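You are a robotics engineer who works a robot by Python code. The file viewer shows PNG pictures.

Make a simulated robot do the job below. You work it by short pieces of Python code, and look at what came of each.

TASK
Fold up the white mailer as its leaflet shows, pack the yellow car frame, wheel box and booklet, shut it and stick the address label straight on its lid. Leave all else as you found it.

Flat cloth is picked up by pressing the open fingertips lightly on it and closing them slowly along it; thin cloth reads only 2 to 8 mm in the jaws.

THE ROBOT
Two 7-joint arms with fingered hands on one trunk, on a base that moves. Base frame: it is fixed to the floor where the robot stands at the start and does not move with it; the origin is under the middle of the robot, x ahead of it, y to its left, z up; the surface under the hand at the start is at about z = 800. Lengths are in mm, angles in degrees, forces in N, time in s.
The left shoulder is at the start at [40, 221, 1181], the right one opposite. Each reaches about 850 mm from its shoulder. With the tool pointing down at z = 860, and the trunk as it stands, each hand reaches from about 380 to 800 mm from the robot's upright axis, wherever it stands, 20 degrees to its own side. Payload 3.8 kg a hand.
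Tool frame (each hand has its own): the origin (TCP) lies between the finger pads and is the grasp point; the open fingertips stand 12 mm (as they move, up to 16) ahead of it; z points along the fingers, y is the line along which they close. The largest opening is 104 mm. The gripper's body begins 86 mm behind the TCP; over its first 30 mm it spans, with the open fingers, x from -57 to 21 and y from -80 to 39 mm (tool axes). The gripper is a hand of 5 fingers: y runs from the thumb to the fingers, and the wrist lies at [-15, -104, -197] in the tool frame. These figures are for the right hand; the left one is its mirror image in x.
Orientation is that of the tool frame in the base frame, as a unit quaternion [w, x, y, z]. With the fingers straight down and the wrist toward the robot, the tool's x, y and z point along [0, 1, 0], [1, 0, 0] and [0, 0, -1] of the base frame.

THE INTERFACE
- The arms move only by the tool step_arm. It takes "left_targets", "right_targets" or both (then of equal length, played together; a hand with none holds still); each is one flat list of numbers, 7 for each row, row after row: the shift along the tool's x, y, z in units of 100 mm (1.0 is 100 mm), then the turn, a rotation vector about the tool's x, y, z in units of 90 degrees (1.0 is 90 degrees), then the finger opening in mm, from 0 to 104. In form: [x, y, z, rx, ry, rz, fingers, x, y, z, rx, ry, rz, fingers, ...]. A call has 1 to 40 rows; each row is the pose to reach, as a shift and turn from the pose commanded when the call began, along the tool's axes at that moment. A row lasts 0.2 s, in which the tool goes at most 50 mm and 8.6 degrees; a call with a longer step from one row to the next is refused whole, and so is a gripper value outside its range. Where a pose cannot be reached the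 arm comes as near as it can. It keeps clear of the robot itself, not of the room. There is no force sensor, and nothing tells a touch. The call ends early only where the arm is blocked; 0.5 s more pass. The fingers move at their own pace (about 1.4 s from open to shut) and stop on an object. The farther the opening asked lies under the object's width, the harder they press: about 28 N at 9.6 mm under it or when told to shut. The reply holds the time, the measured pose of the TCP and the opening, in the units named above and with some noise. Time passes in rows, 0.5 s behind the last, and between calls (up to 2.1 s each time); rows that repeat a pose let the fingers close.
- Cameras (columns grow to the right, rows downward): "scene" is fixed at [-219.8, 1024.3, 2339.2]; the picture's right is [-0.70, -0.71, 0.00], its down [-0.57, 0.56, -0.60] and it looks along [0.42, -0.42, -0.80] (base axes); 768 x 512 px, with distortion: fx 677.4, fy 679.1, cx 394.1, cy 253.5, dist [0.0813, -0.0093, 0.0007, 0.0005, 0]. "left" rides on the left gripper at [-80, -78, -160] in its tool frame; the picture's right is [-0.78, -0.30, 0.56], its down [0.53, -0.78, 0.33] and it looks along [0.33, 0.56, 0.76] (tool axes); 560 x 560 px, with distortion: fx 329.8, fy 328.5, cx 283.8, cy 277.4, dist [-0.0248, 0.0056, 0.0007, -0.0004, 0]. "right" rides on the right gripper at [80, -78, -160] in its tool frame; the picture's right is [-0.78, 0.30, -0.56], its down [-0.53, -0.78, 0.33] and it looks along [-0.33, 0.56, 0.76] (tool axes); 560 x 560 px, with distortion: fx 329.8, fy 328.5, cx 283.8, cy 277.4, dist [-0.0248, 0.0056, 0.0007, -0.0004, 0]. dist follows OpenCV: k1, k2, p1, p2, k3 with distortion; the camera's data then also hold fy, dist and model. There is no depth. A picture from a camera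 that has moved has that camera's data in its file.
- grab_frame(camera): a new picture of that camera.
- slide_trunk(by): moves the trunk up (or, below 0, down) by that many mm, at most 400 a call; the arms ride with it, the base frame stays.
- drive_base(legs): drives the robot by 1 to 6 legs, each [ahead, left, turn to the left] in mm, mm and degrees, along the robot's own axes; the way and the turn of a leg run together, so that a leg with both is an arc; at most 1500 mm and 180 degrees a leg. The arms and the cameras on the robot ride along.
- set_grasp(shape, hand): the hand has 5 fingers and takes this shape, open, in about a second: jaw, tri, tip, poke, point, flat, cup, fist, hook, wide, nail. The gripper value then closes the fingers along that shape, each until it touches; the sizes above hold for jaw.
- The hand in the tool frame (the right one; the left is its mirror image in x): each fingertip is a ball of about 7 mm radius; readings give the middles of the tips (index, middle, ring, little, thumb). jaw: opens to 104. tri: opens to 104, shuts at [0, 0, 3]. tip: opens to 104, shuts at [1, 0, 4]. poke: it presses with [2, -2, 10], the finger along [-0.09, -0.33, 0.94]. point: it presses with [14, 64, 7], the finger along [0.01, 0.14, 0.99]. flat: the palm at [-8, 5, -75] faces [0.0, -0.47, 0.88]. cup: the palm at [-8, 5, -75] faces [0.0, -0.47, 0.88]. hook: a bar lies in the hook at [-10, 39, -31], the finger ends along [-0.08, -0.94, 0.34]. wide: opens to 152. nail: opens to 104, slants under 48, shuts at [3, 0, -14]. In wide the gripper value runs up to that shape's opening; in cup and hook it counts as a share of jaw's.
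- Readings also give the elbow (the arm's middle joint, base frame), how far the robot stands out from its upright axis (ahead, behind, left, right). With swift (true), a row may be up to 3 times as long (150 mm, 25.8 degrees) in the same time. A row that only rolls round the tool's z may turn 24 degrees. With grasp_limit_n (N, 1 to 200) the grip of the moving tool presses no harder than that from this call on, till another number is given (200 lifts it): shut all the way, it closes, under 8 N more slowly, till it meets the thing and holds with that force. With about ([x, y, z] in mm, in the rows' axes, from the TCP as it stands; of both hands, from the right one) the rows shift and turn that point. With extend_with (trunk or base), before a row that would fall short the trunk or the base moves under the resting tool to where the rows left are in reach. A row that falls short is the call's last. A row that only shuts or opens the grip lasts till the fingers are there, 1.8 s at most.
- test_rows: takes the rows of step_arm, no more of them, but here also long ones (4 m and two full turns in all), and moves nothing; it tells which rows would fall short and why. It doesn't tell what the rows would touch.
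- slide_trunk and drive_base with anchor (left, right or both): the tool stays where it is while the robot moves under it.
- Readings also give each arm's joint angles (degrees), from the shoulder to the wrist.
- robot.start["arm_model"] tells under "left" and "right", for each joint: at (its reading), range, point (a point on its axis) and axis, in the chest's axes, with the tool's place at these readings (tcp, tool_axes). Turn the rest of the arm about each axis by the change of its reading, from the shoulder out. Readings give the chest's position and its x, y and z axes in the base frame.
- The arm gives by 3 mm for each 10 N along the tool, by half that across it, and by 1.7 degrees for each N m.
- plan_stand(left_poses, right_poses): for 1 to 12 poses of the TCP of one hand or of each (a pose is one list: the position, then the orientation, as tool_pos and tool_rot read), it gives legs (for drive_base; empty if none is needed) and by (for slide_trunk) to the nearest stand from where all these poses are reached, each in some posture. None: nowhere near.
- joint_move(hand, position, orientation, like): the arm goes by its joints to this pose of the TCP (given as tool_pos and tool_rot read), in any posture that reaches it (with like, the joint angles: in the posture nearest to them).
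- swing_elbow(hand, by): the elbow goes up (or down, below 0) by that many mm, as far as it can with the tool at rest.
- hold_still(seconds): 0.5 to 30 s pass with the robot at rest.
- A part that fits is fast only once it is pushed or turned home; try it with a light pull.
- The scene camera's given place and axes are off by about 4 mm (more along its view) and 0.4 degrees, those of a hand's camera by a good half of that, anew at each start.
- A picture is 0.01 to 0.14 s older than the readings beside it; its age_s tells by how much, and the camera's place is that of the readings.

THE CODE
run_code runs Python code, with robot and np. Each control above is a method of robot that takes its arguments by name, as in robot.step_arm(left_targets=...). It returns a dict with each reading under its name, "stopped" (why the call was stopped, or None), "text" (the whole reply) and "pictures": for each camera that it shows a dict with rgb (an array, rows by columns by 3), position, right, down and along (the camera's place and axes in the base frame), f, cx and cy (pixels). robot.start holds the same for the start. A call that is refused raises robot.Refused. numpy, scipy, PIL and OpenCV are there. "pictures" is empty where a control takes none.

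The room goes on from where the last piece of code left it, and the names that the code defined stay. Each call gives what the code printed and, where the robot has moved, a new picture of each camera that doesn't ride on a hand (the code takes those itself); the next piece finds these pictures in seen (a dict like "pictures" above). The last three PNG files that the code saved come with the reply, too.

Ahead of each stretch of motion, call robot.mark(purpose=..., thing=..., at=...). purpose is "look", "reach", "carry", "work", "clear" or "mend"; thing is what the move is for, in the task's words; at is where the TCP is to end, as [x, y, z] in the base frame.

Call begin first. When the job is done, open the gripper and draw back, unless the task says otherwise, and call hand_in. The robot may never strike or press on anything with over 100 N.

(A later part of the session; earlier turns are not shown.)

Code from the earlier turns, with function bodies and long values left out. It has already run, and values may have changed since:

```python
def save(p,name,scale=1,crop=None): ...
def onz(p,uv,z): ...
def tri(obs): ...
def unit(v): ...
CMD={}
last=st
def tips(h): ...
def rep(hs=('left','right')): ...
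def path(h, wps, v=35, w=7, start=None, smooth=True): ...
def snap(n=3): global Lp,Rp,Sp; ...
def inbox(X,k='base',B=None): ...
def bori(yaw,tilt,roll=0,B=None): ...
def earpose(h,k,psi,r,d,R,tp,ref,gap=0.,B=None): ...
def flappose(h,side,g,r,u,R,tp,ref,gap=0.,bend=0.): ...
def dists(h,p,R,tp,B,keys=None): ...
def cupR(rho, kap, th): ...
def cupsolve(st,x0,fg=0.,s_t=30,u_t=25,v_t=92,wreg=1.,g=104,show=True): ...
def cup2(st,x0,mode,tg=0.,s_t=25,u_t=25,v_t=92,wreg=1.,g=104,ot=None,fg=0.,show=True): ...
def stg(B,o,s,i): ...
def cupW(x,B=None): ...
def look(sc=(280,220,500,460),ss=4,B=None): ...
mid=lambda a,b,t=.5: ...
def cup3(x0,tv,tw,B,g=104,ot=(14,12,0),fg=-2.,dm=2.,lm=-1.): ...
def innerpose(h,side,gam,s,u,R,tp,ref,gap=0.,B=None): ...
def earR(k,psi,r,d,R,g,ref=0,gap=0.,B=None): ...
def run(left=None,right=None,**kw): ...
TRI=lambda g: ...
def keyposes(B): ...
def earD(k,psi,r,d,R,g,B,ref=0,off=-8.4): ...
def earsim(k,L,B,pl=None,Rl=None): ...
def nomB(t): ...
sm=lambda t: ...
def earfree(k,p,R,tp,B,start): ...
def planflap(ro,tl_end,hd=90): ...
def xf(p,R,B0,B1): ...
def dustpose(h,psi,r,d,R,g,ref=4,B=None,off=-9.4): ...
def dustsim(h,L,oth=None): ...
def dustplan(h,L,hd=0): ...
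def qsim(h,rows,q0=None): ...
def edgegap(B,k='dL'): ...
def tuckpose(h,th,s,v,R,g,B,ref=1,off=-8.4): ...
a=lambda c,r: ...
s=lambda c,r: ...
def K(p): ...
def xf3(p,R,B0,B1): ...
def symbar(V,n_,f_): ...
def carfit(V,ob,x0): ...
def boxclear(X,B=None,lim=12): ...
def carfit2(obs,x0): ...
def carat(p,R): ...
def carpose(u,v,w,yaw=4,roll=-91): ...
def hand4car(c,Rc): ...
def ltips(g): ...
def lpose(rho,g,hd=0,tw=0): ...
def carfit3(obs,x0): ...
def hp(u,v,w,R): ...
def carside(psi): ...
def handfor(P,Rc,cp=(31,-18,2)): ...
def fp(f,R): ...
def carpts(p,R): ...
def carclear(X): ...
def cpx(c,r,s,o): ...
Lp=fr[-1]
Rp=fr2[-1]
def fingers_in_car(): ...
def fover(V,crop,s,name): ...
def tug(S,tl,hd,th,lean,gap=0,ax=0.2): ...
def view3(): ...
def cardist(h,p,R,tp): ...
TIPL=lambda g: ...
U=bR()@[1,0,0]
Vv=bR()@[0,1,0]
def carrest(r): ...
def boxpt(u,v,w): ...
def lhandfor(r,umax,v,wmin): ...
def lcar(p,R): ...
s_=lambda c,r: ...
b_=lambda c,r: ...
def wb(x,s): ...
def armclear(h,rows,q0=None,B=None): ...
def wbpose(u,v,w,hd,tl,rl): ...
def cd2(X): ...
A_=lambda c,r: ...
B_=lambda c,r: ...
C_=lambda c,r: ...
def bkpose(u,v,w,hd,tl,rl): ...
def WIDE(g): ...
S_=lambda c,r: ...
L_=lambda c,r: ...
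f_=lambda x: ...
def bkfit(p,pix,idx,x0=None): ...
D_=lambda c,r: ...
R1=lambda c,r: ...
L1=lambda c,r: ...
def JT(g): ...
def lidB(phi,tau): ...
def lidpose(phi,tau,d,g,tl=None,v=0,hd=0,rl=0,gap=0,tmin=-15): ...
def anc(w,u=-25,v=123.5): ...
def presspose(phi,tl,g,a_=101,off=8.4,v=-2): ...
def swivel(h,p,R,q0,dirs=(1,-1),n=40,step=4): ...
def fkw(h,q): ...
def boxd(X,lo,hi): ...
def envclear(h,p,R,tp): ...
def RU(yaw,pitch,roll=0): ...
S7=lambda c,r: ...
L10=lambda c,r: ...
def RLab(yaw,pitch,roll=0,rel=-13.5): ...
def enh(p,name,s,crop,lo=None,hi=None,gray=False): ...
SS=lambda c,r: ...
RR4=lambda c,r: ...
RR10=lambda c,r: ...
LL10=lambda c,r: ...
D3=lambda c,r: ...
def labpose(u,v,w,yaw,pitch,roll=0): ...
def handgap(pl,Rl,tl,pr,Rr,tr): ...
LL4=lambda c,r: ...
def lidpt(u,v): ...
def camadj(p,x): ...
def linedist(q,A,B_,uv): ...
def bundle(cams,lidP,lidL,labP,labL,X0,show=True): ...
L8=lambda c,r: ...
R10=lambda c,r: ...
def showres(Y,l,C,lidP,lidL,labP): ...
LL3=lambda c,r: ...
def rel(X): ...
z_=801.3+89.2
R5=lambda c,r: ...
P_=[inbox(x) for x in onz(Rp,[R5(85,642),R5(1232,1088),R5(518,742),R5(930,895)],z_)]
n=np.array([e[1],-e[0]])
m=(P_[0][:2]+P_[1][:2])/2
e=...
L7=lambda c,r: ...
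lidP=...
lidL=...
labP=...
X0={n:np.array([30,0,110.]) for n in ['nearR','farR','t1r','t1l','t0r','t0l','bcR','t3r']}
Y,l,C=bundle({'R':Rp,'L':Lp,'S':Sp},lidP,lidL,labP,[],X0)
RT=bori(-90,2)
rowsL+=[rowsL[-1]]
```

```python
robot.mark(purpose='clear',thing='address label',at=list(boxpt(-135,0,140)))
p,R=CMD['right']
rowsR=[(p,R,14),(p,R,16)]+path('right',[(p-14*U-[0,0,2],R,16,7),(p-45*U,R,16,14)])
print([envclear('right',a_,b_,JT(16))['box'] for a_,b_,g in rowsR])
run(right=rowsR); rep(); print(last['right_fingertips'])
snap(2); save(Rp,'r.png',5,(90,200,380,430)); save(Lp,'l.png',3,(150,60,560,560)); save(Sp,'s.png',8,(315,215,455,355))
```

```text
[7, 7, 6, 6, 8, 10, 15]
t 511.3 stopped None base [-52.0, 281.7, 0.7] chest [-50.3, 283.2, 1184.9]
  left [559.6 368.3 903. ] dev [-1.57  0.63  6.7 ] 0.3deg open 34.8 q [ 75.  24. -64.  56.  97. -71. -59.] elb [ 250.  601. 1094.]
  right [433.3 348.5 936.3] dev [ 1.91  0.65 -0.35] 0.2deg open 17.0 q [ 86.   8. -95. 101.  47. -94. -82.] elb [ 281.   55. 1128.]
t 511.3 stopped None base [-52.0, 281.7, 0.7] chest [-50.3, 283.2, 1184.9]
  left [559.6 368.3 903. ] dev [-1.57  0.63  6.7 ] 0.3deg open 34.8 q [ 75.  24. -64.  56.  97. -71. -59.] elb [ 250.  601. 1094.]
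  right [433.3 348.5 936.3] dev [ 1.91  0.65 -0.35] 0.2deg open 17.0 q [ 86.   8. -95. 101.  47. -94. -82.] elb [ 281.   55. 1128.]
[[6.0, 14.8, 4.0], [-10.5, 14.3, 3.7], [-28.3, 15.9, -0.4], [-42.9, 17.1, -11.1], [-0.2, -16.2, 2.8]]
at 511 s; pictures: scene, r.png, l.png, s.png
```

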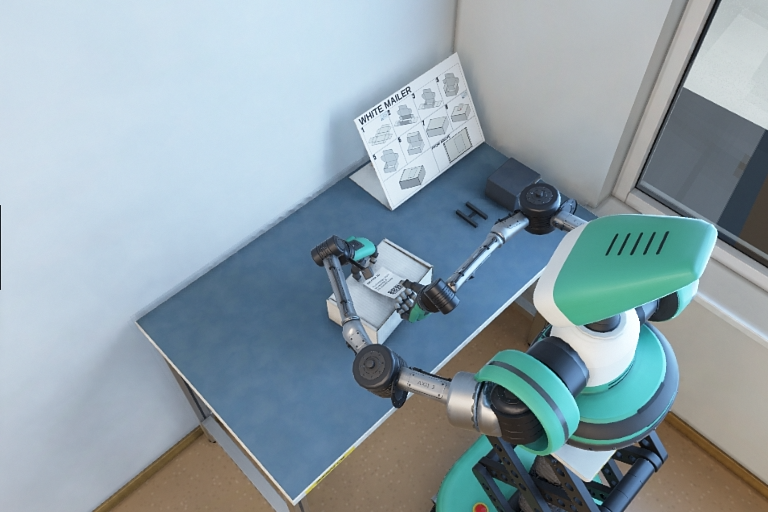

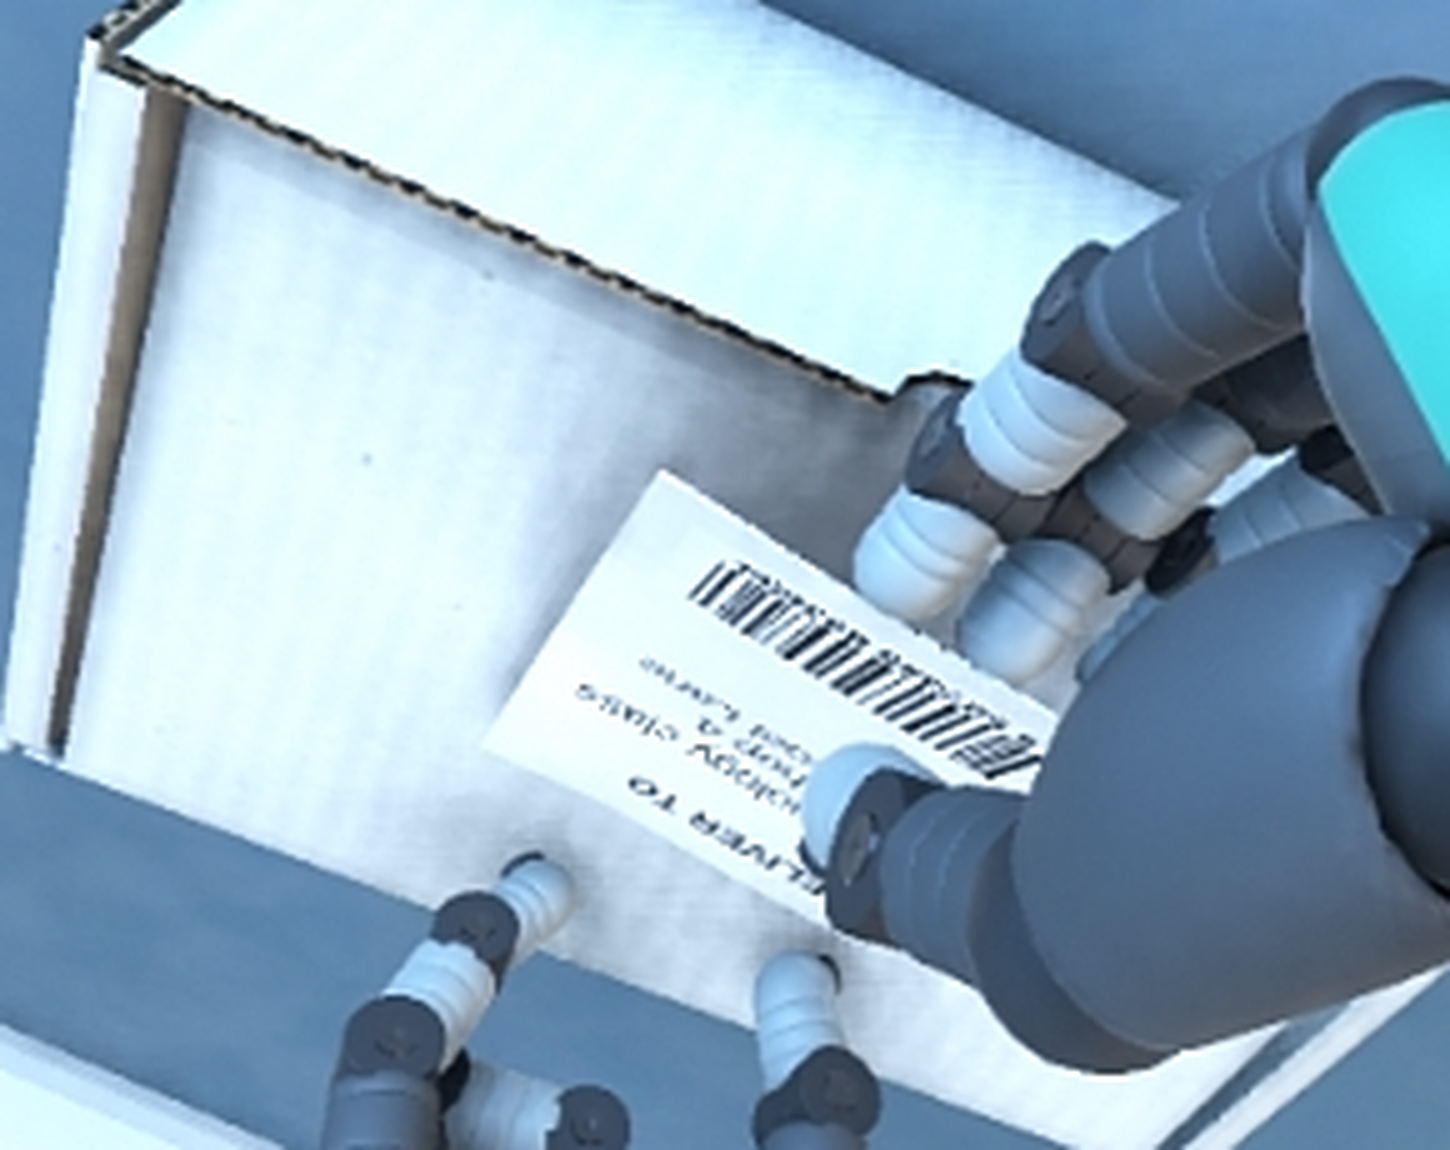

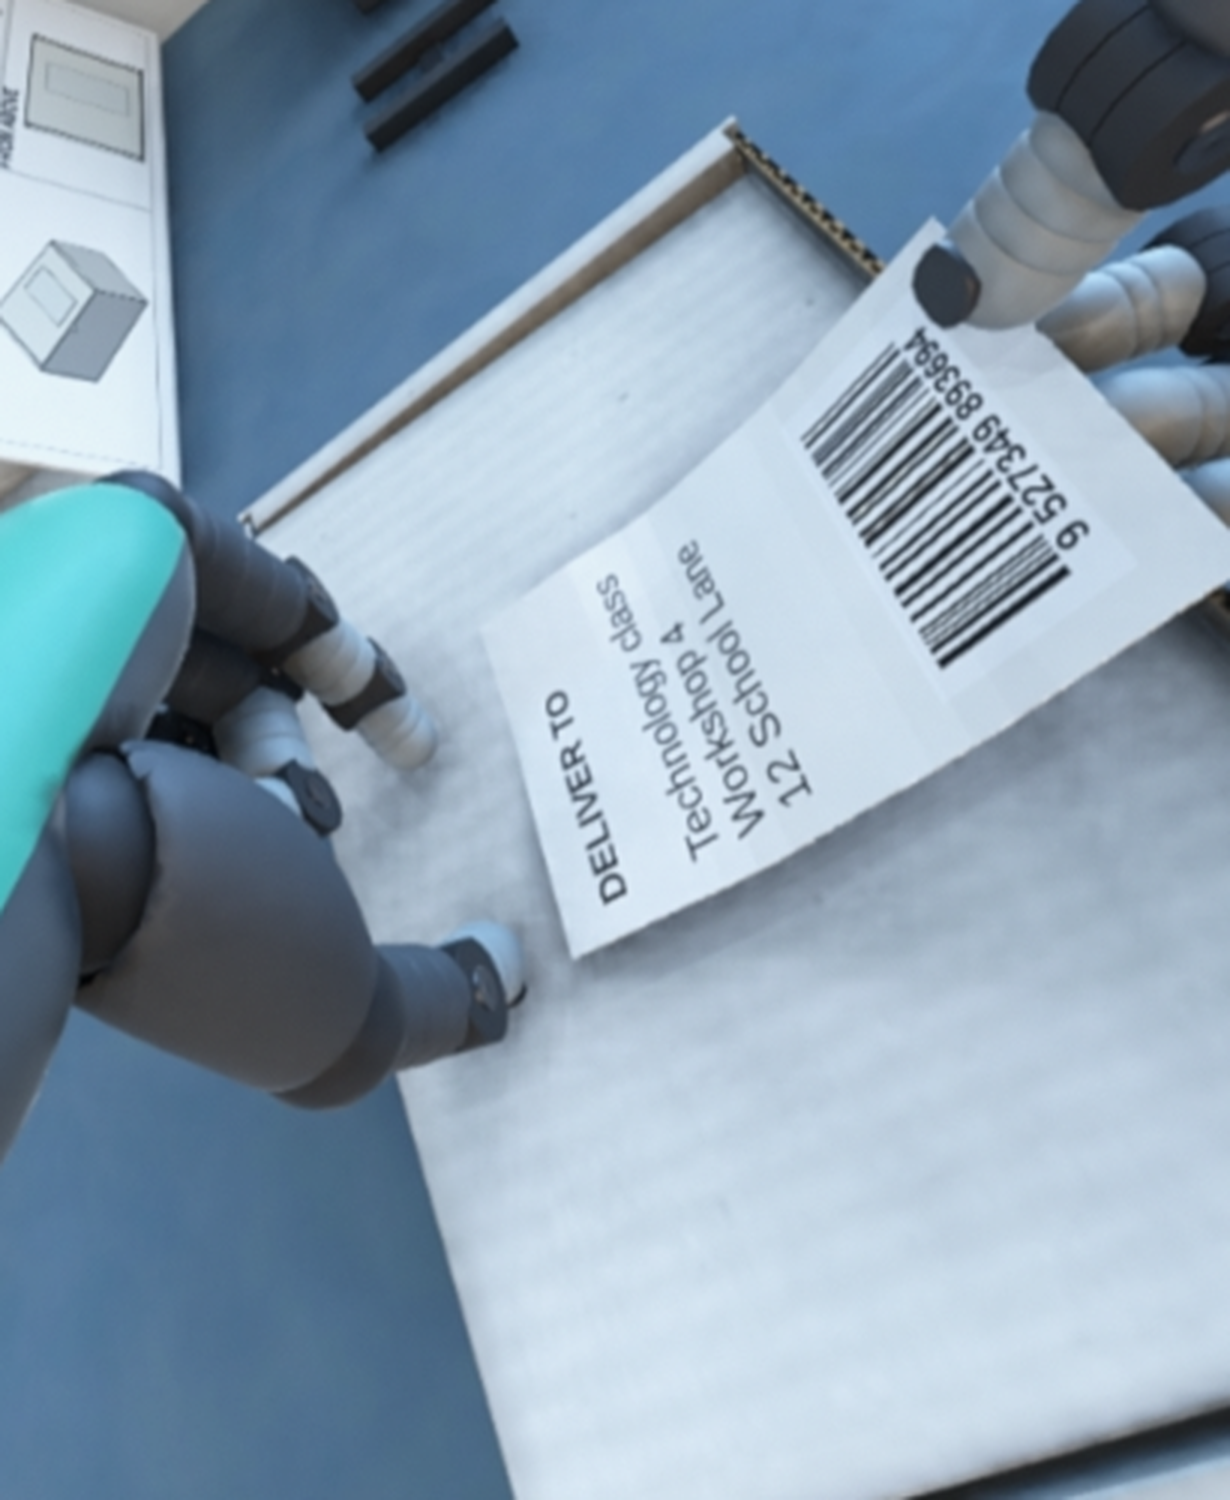

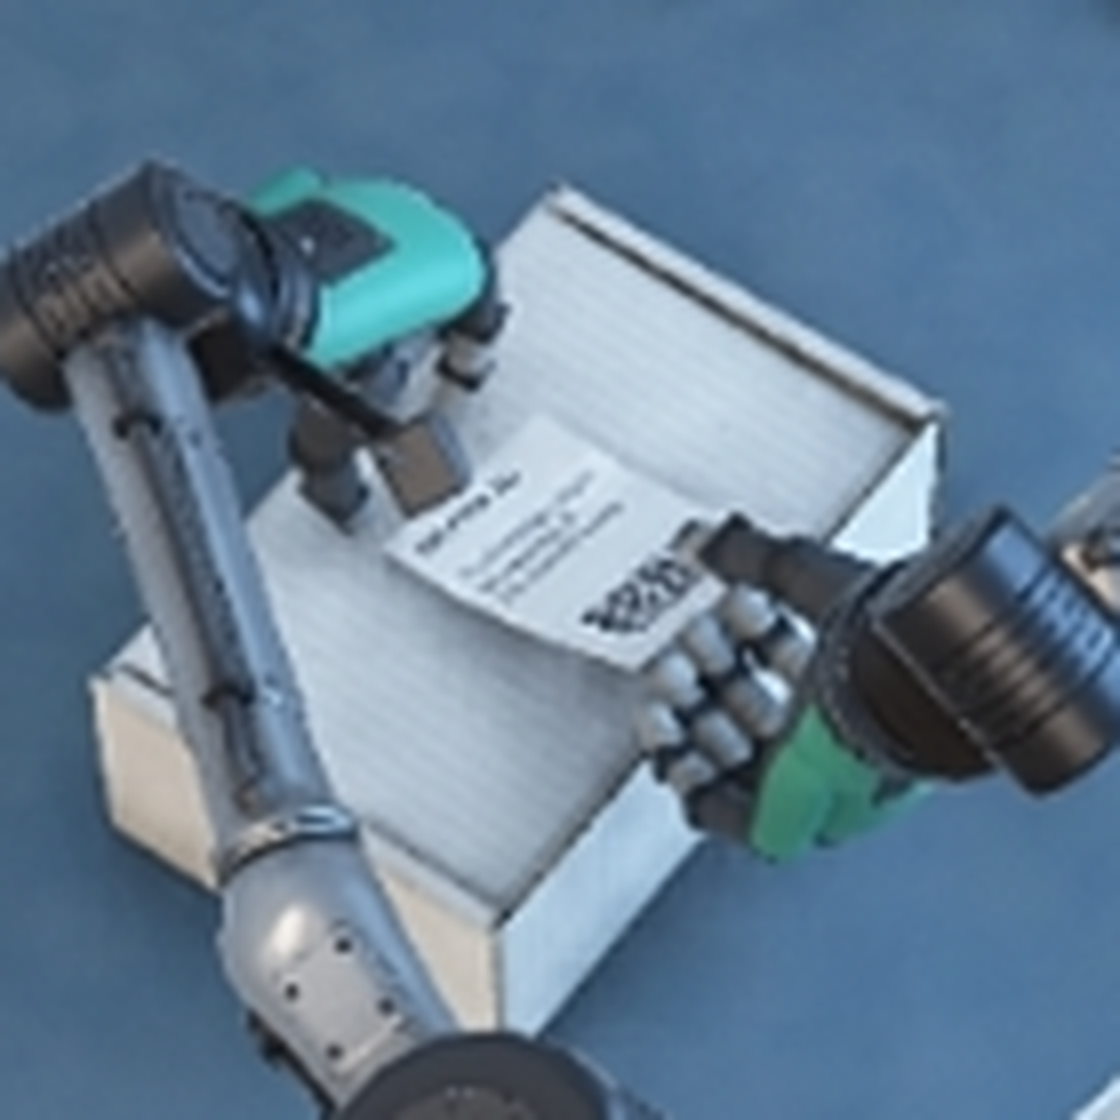

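```python
snap(4); RpL9,LpL9,SpL9=Rp,Lp,Sp
save(Rp,'r.png',10,(200,270,330,380)); save(Lp,'l.png',7,(400,90,560,290)); save(Sp,'s.png',16,(355,255,425,315))
print([inbox(x).round(1) for x in tips('right')])
for k,o in {'nearR':[(Rp,R5(662,468)),(Lp,LL3(934,214))],'farR':[(Rp,R5(482,745)),(Lp,LL3(480,628))],'t0r':[(Rp,R5(640,785)),(Lp,LL3(556,702))],'bcR':[(Rp,R5(695,600)),(Lp,LL3(803,440))],'bcL':[(Rp,R5(990,776)),(Lp,LL3(945,666))],'BR':[(Rp,R5(58,768)),(Lp,LL3(258,540))]}.items():
    X,e=tri(o);print(k,inbox(X).round(1),e)
```

```text
[array([-82.6,  -3. , 120.1]), array([-78.9,  13.1, 119.8]), array([-79.1,  31.4, 118.7]), array([-85.8,  48.2, 120.4]), array([-71.7,   2.4, 149.3])]
nearR [-82.6 -34.4 122.2] [1.9, 1.9]
farR [ 24.5 -40.9  90.8] [2.0, 2.0]
t0r [ 15.4 -13.5  93.1] [2.1, 2.1]
bcR [-48.5 -21.9 108.3] [1.8, 1.8]
bcL [-43.9  27.6 113.8] [1.7, 1.7]
BR [  73.5 -108.8   92.7] [3.3, 3.3]
at 511 s; pictures: r.png, l.png, s.png
```

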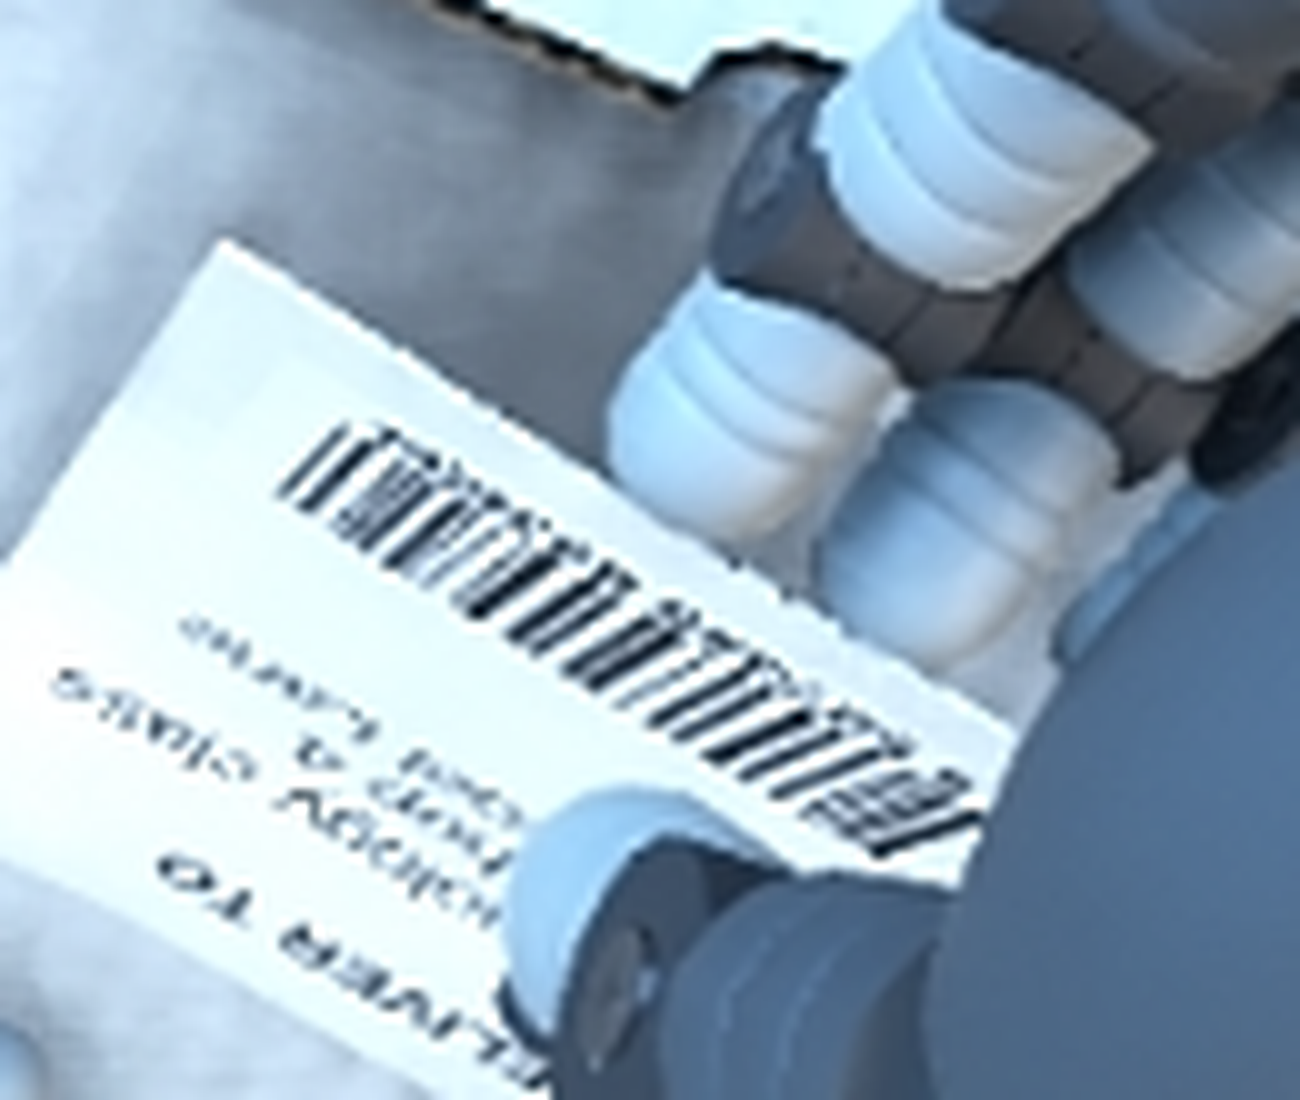

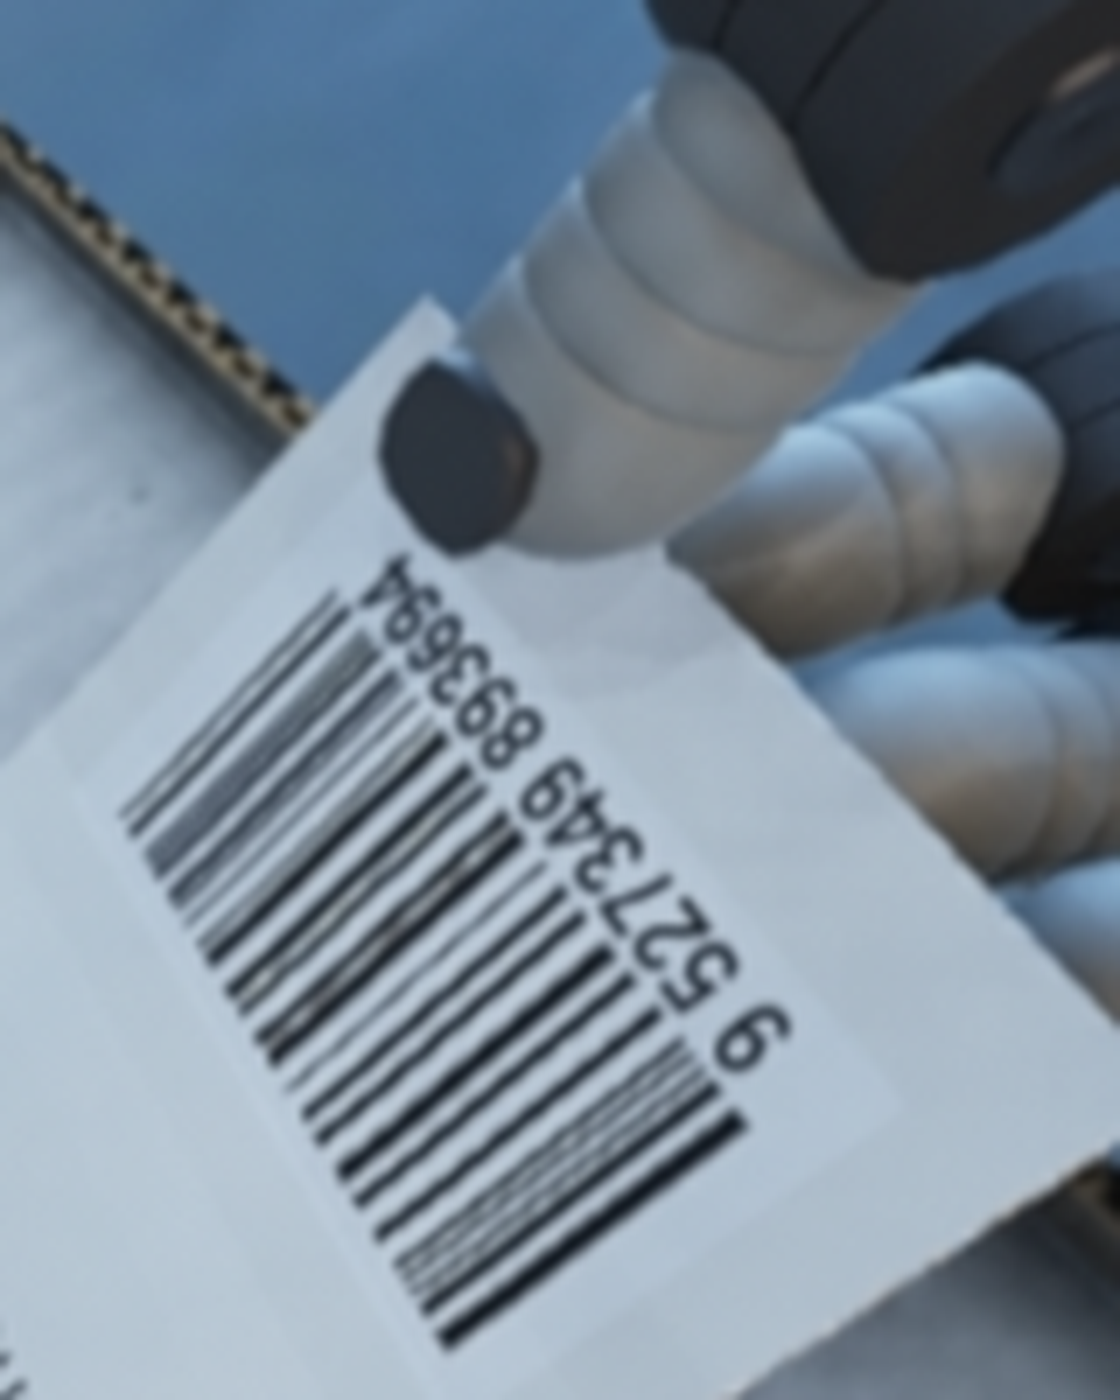

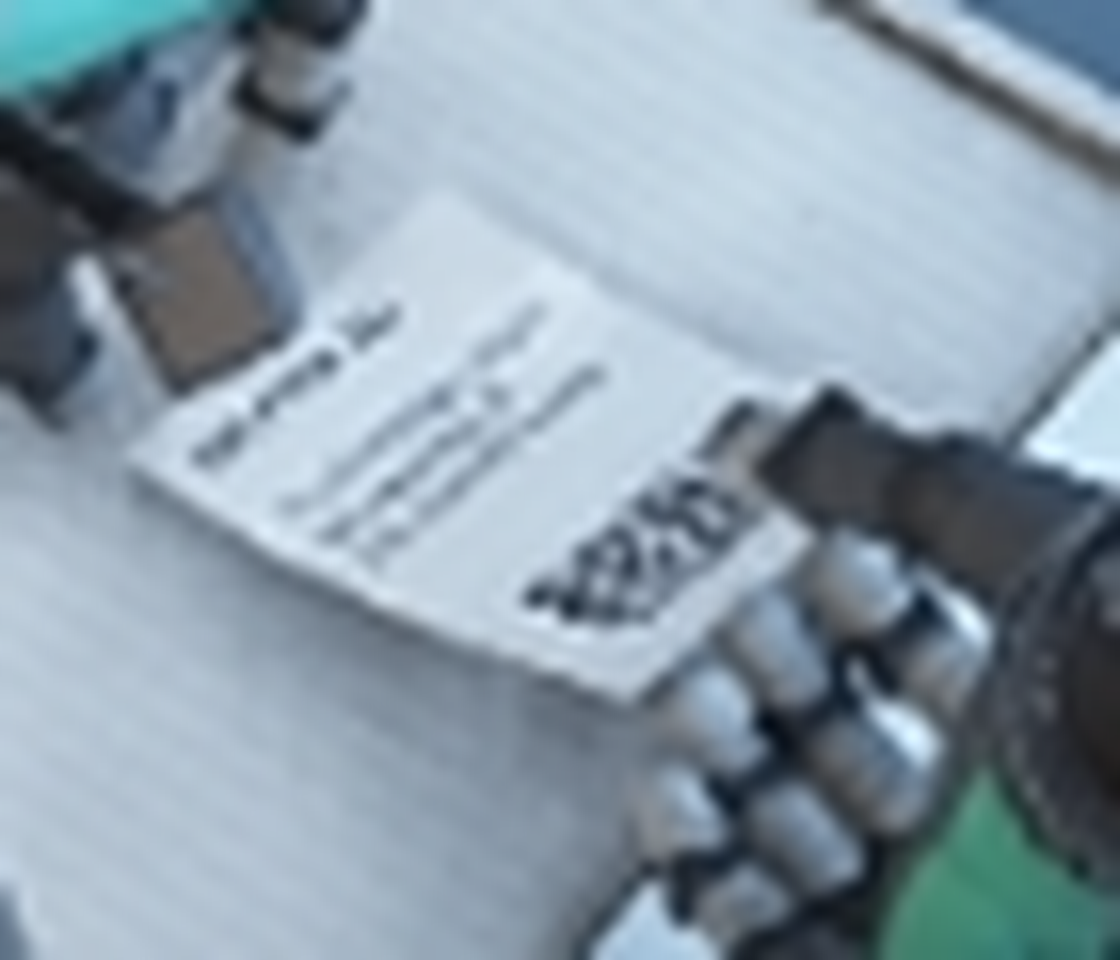

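```python
print(last['left_fingertips'])
robot.mark(purpose='mend',thing='address label',at=list(CMD['right'][0]+9*U))
p,R=CMD['right']; pl,Rl=CMD['left']
rowsR=path('right',[(p+9*U-[0,0,3.5],R,16,3.5)])
rowsL=path('left',[(pl+[0,0,2.5],Rl,34,1)])
run(left=rowsL,right=rowsR); rep(); print(last['right_fingertips'])
snap(3); save(Rp,'r.png',5,(90,200,380,430)); save(Lp,'l.png',3,(150,60,560,560)); save(Sp,'s.png',16,(355,255,425,315))
```

```text
[[0.2, 23.6, 4.5], [8.6, -3.5, -47.2], [25.3, -7.4, -54.8], [35.6, -7.6, -62.1], [-0.2, -26.3, 3.1]]
t 512.5 stopped None base [-52.0, 281.6, 0.7] chest [-49.5, 282.9, 1184.9]
  left [559.1 368.6 901.7] dev [-2.07  0.93  2.9 ] 0.3deg open 36.1 q [ 75.  24. -64.  56.  97. -71. -59.] elb [ 250.  601. 1094.]
  right [440.5 349.6 933.3] dev [0.22 0.32 0.15] 0.2deg open 17.4 q [ 86.   8. -95.  99.  47. -93. -83.] elb [ 282.   56. 1128.]
t 512.5 stopped None base [-52.0, 281.6, 0.7] chest [-49.5, 282.9, 1184.9]
  left [559.1 368.6 901.7] dev [-2.07  0.93  2.9 ] 0.3deg open 36.1 q [ 75.  24. -64.  56.  97. -71. -59.] elb [ 250.  601. 1094.]
  right [440.5 349.6 933.3] dev [0.22 0.32 0.15] 0.2deg open 17.4 q [ 86.   8. -95.  99.  47. -93. -83.] elb [ 282.   56. 1128.]
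[[6.0, 14.8, 4.0], [-10.5, 14.3, 3.7], [-28.3, 15.9, -0.4], [-42.9, 17.1, -11.1], [-0.2, -16.2, 2.8]]
at 513 s; pictures: scene, r.png, l.png, s.png
```

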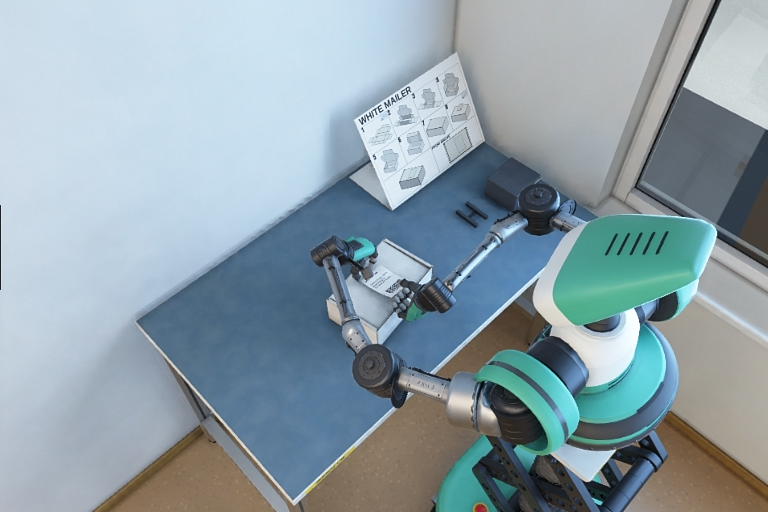

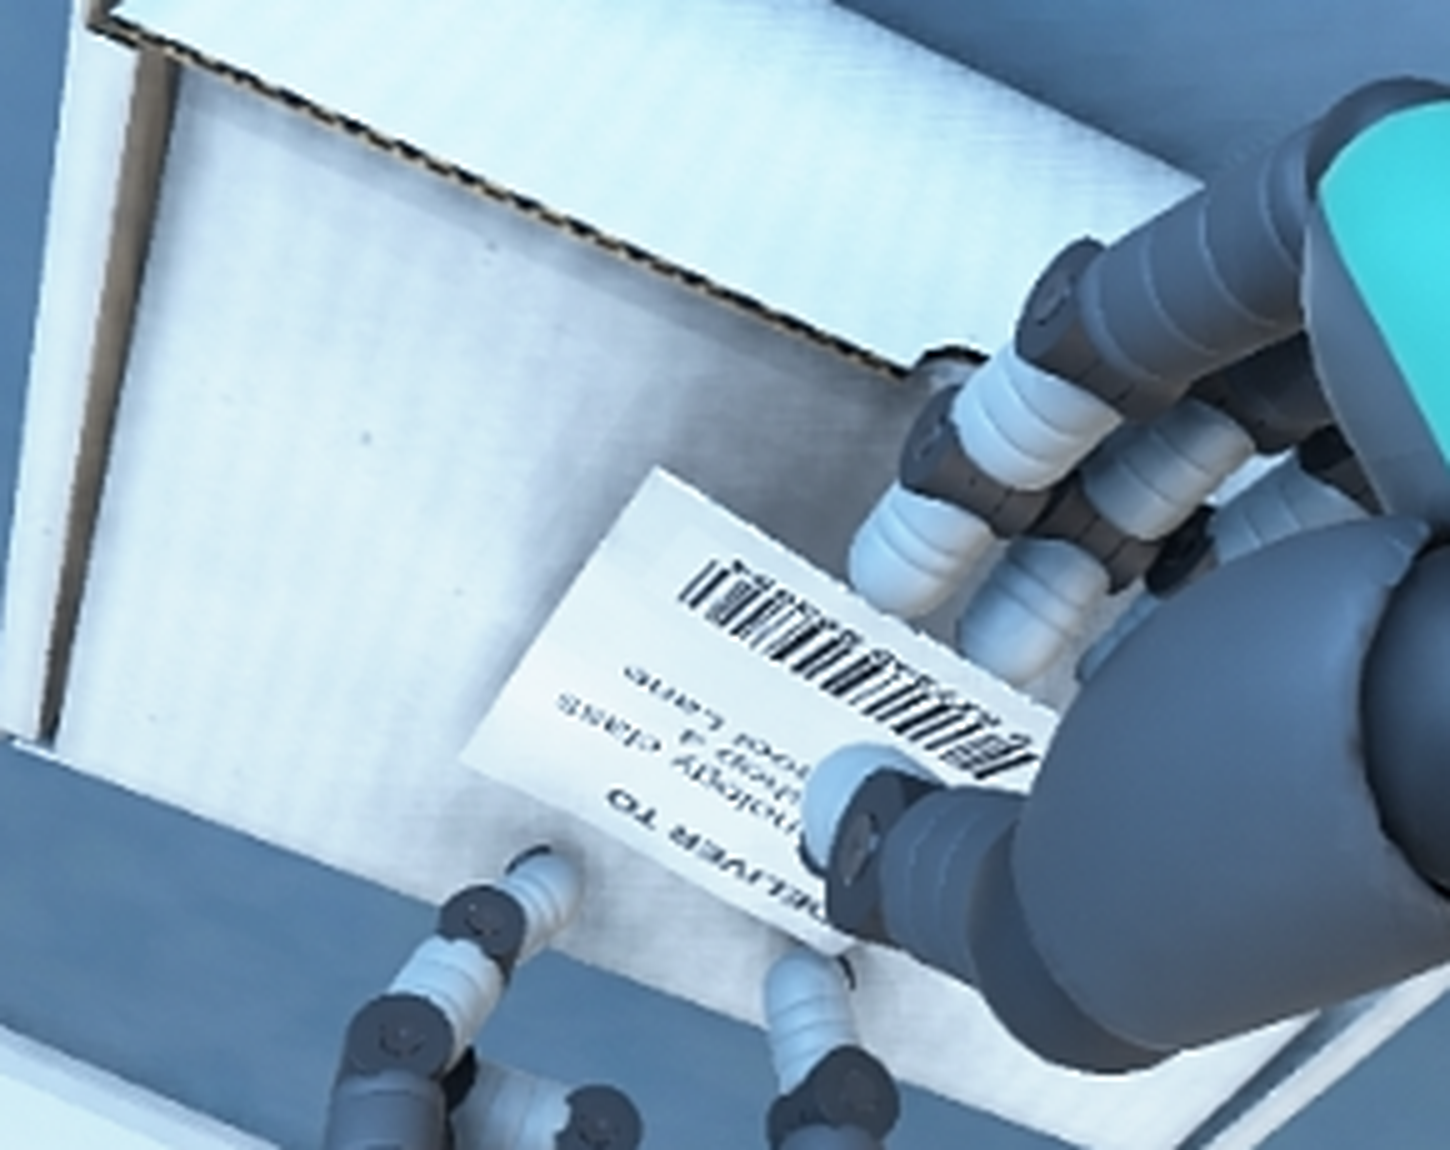

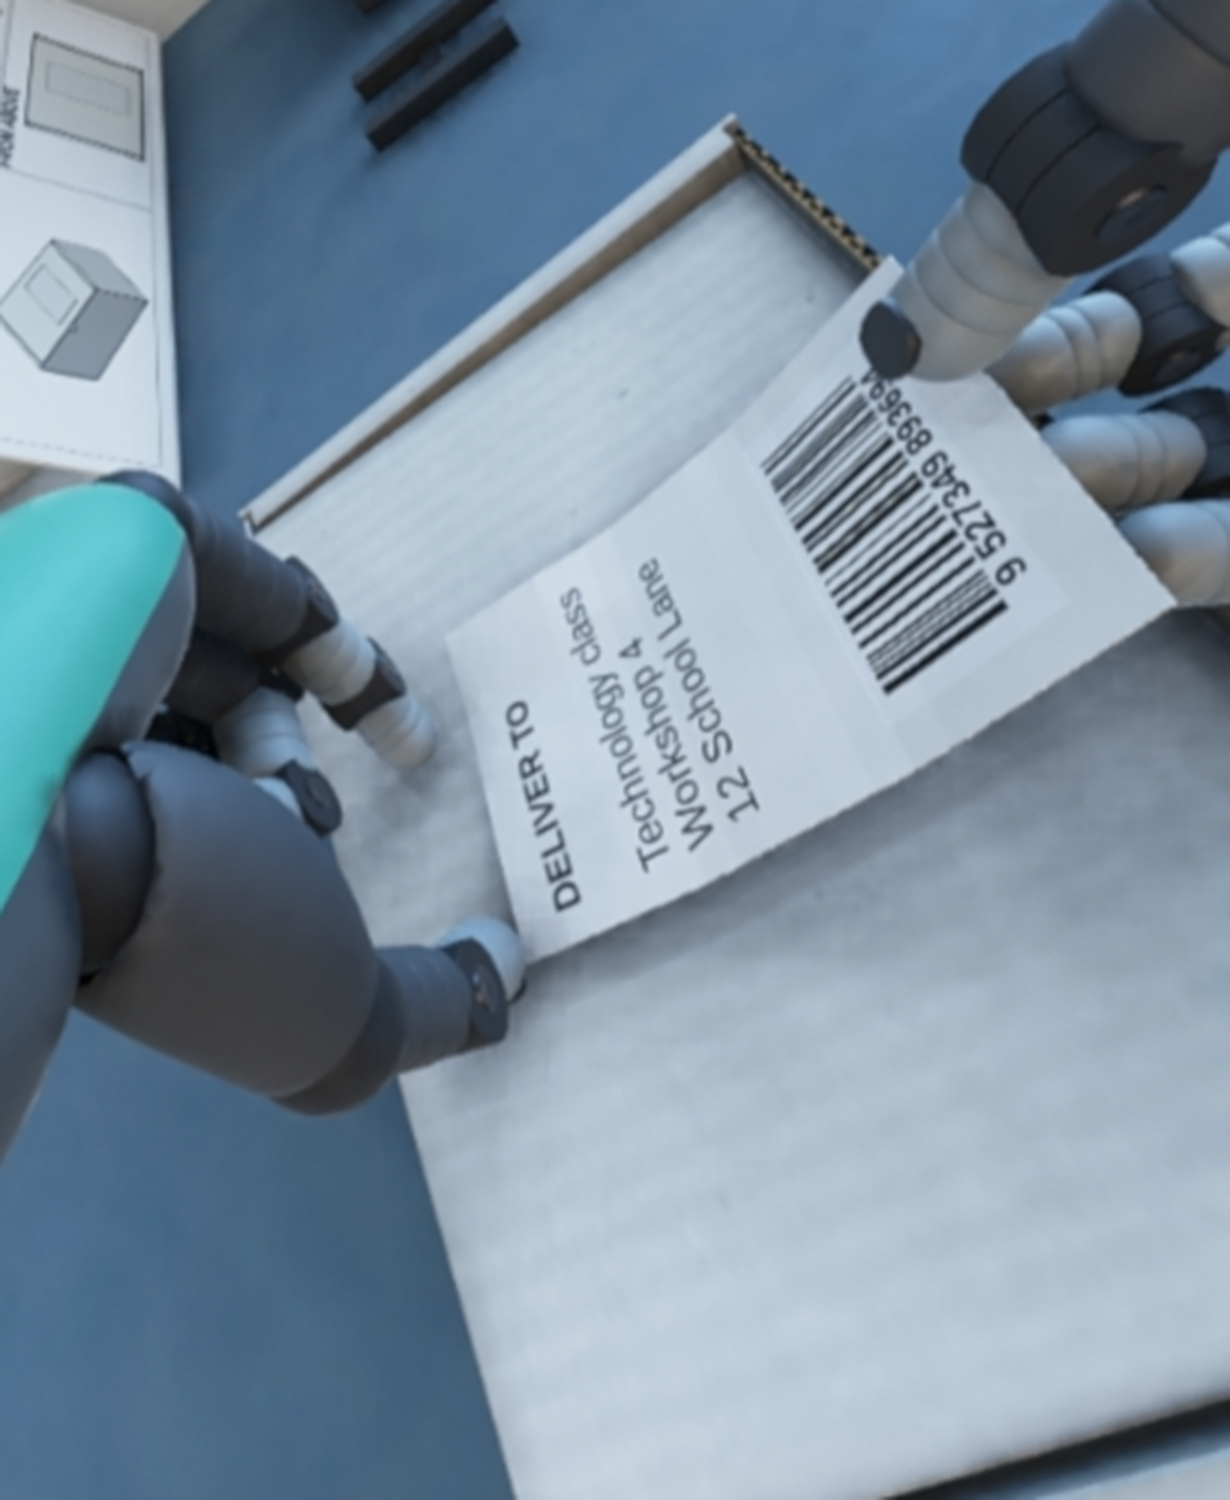

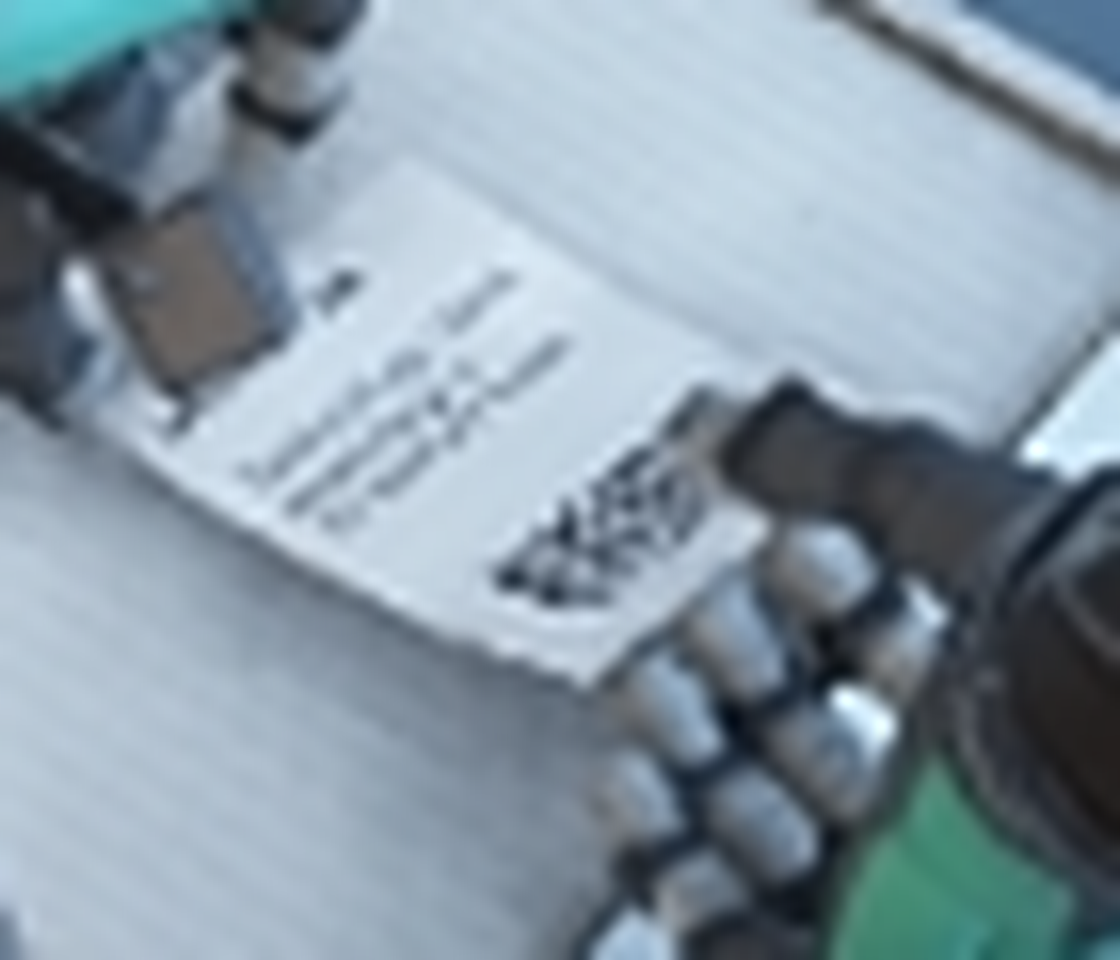

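```python
p,R=CMD['right']; pl,Rl=CMD['left']
rowsL=path('left',[(pl+[0,0,12],Rl,34,8),(pl+[0,0,34]+30*Vv,Rl,34,16)])
rowsR=[(p,R,16)]*2+path('right',[(p+12*U+[0,0,8],R,16,4)])
run(left=rowsL,right=rowsR); rep(); print(last['right_fingertips'])
snap(3); save(Rp,'r.png',5,(90,200,380,430)); save(Lp,'l.png',3,(150,60,560,560)); save(Sp,'s.png',16,(355,255,425,315))
```

```text
t 515.0 stopped None base [-52.0, 281.6, 0.7] chest [-49.4, 282.2, 1184.7]
  left [556.1 397.2 933.8] dev [-0.31 -0.09  1.  ] 0.1deg open 35.5 q [ 76.  29. -62.  60.  98. -75. -58.] elb [ 246.  626. 1105.]
  right [450.8 351.1 941.9] dev [-1.33 -0.08  0.75] 0.4deg open 15.9 q [ 87.   7. -94.  97.  48. -93. -85.] elb [ 281.   57. 1131.]
t 515.0 stopped None base [-52.0, 281.6, 0.7] chest [-49.4, 282.2, 1184.7]
  left [556.1 397.2 933.8] dev [-0.31 -0.09  1.  ] 0.1deg open 35.5 q [ 76.  29. -62.  60.  98. -75. -58.] elb [ 246.  626. 1105.]
  right [450.8 351.1 941.9] dev [-1.33 -0.08  0.75] 0.4deg open 15.9 q [ 87.   7. -94.  97.  48. -93. -85.] elb [ 281.   57. 1131.]
[[6.3, 14.8, 4.9], [-10.5, 14.3, 3.7], [-28.3, 15.9, -0.4], [-42.9, 17.1, -11.1], [-0.2, -16.2, 2.8]]
at 515 s; pictures: scene, r.png, l.png, s.png
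```

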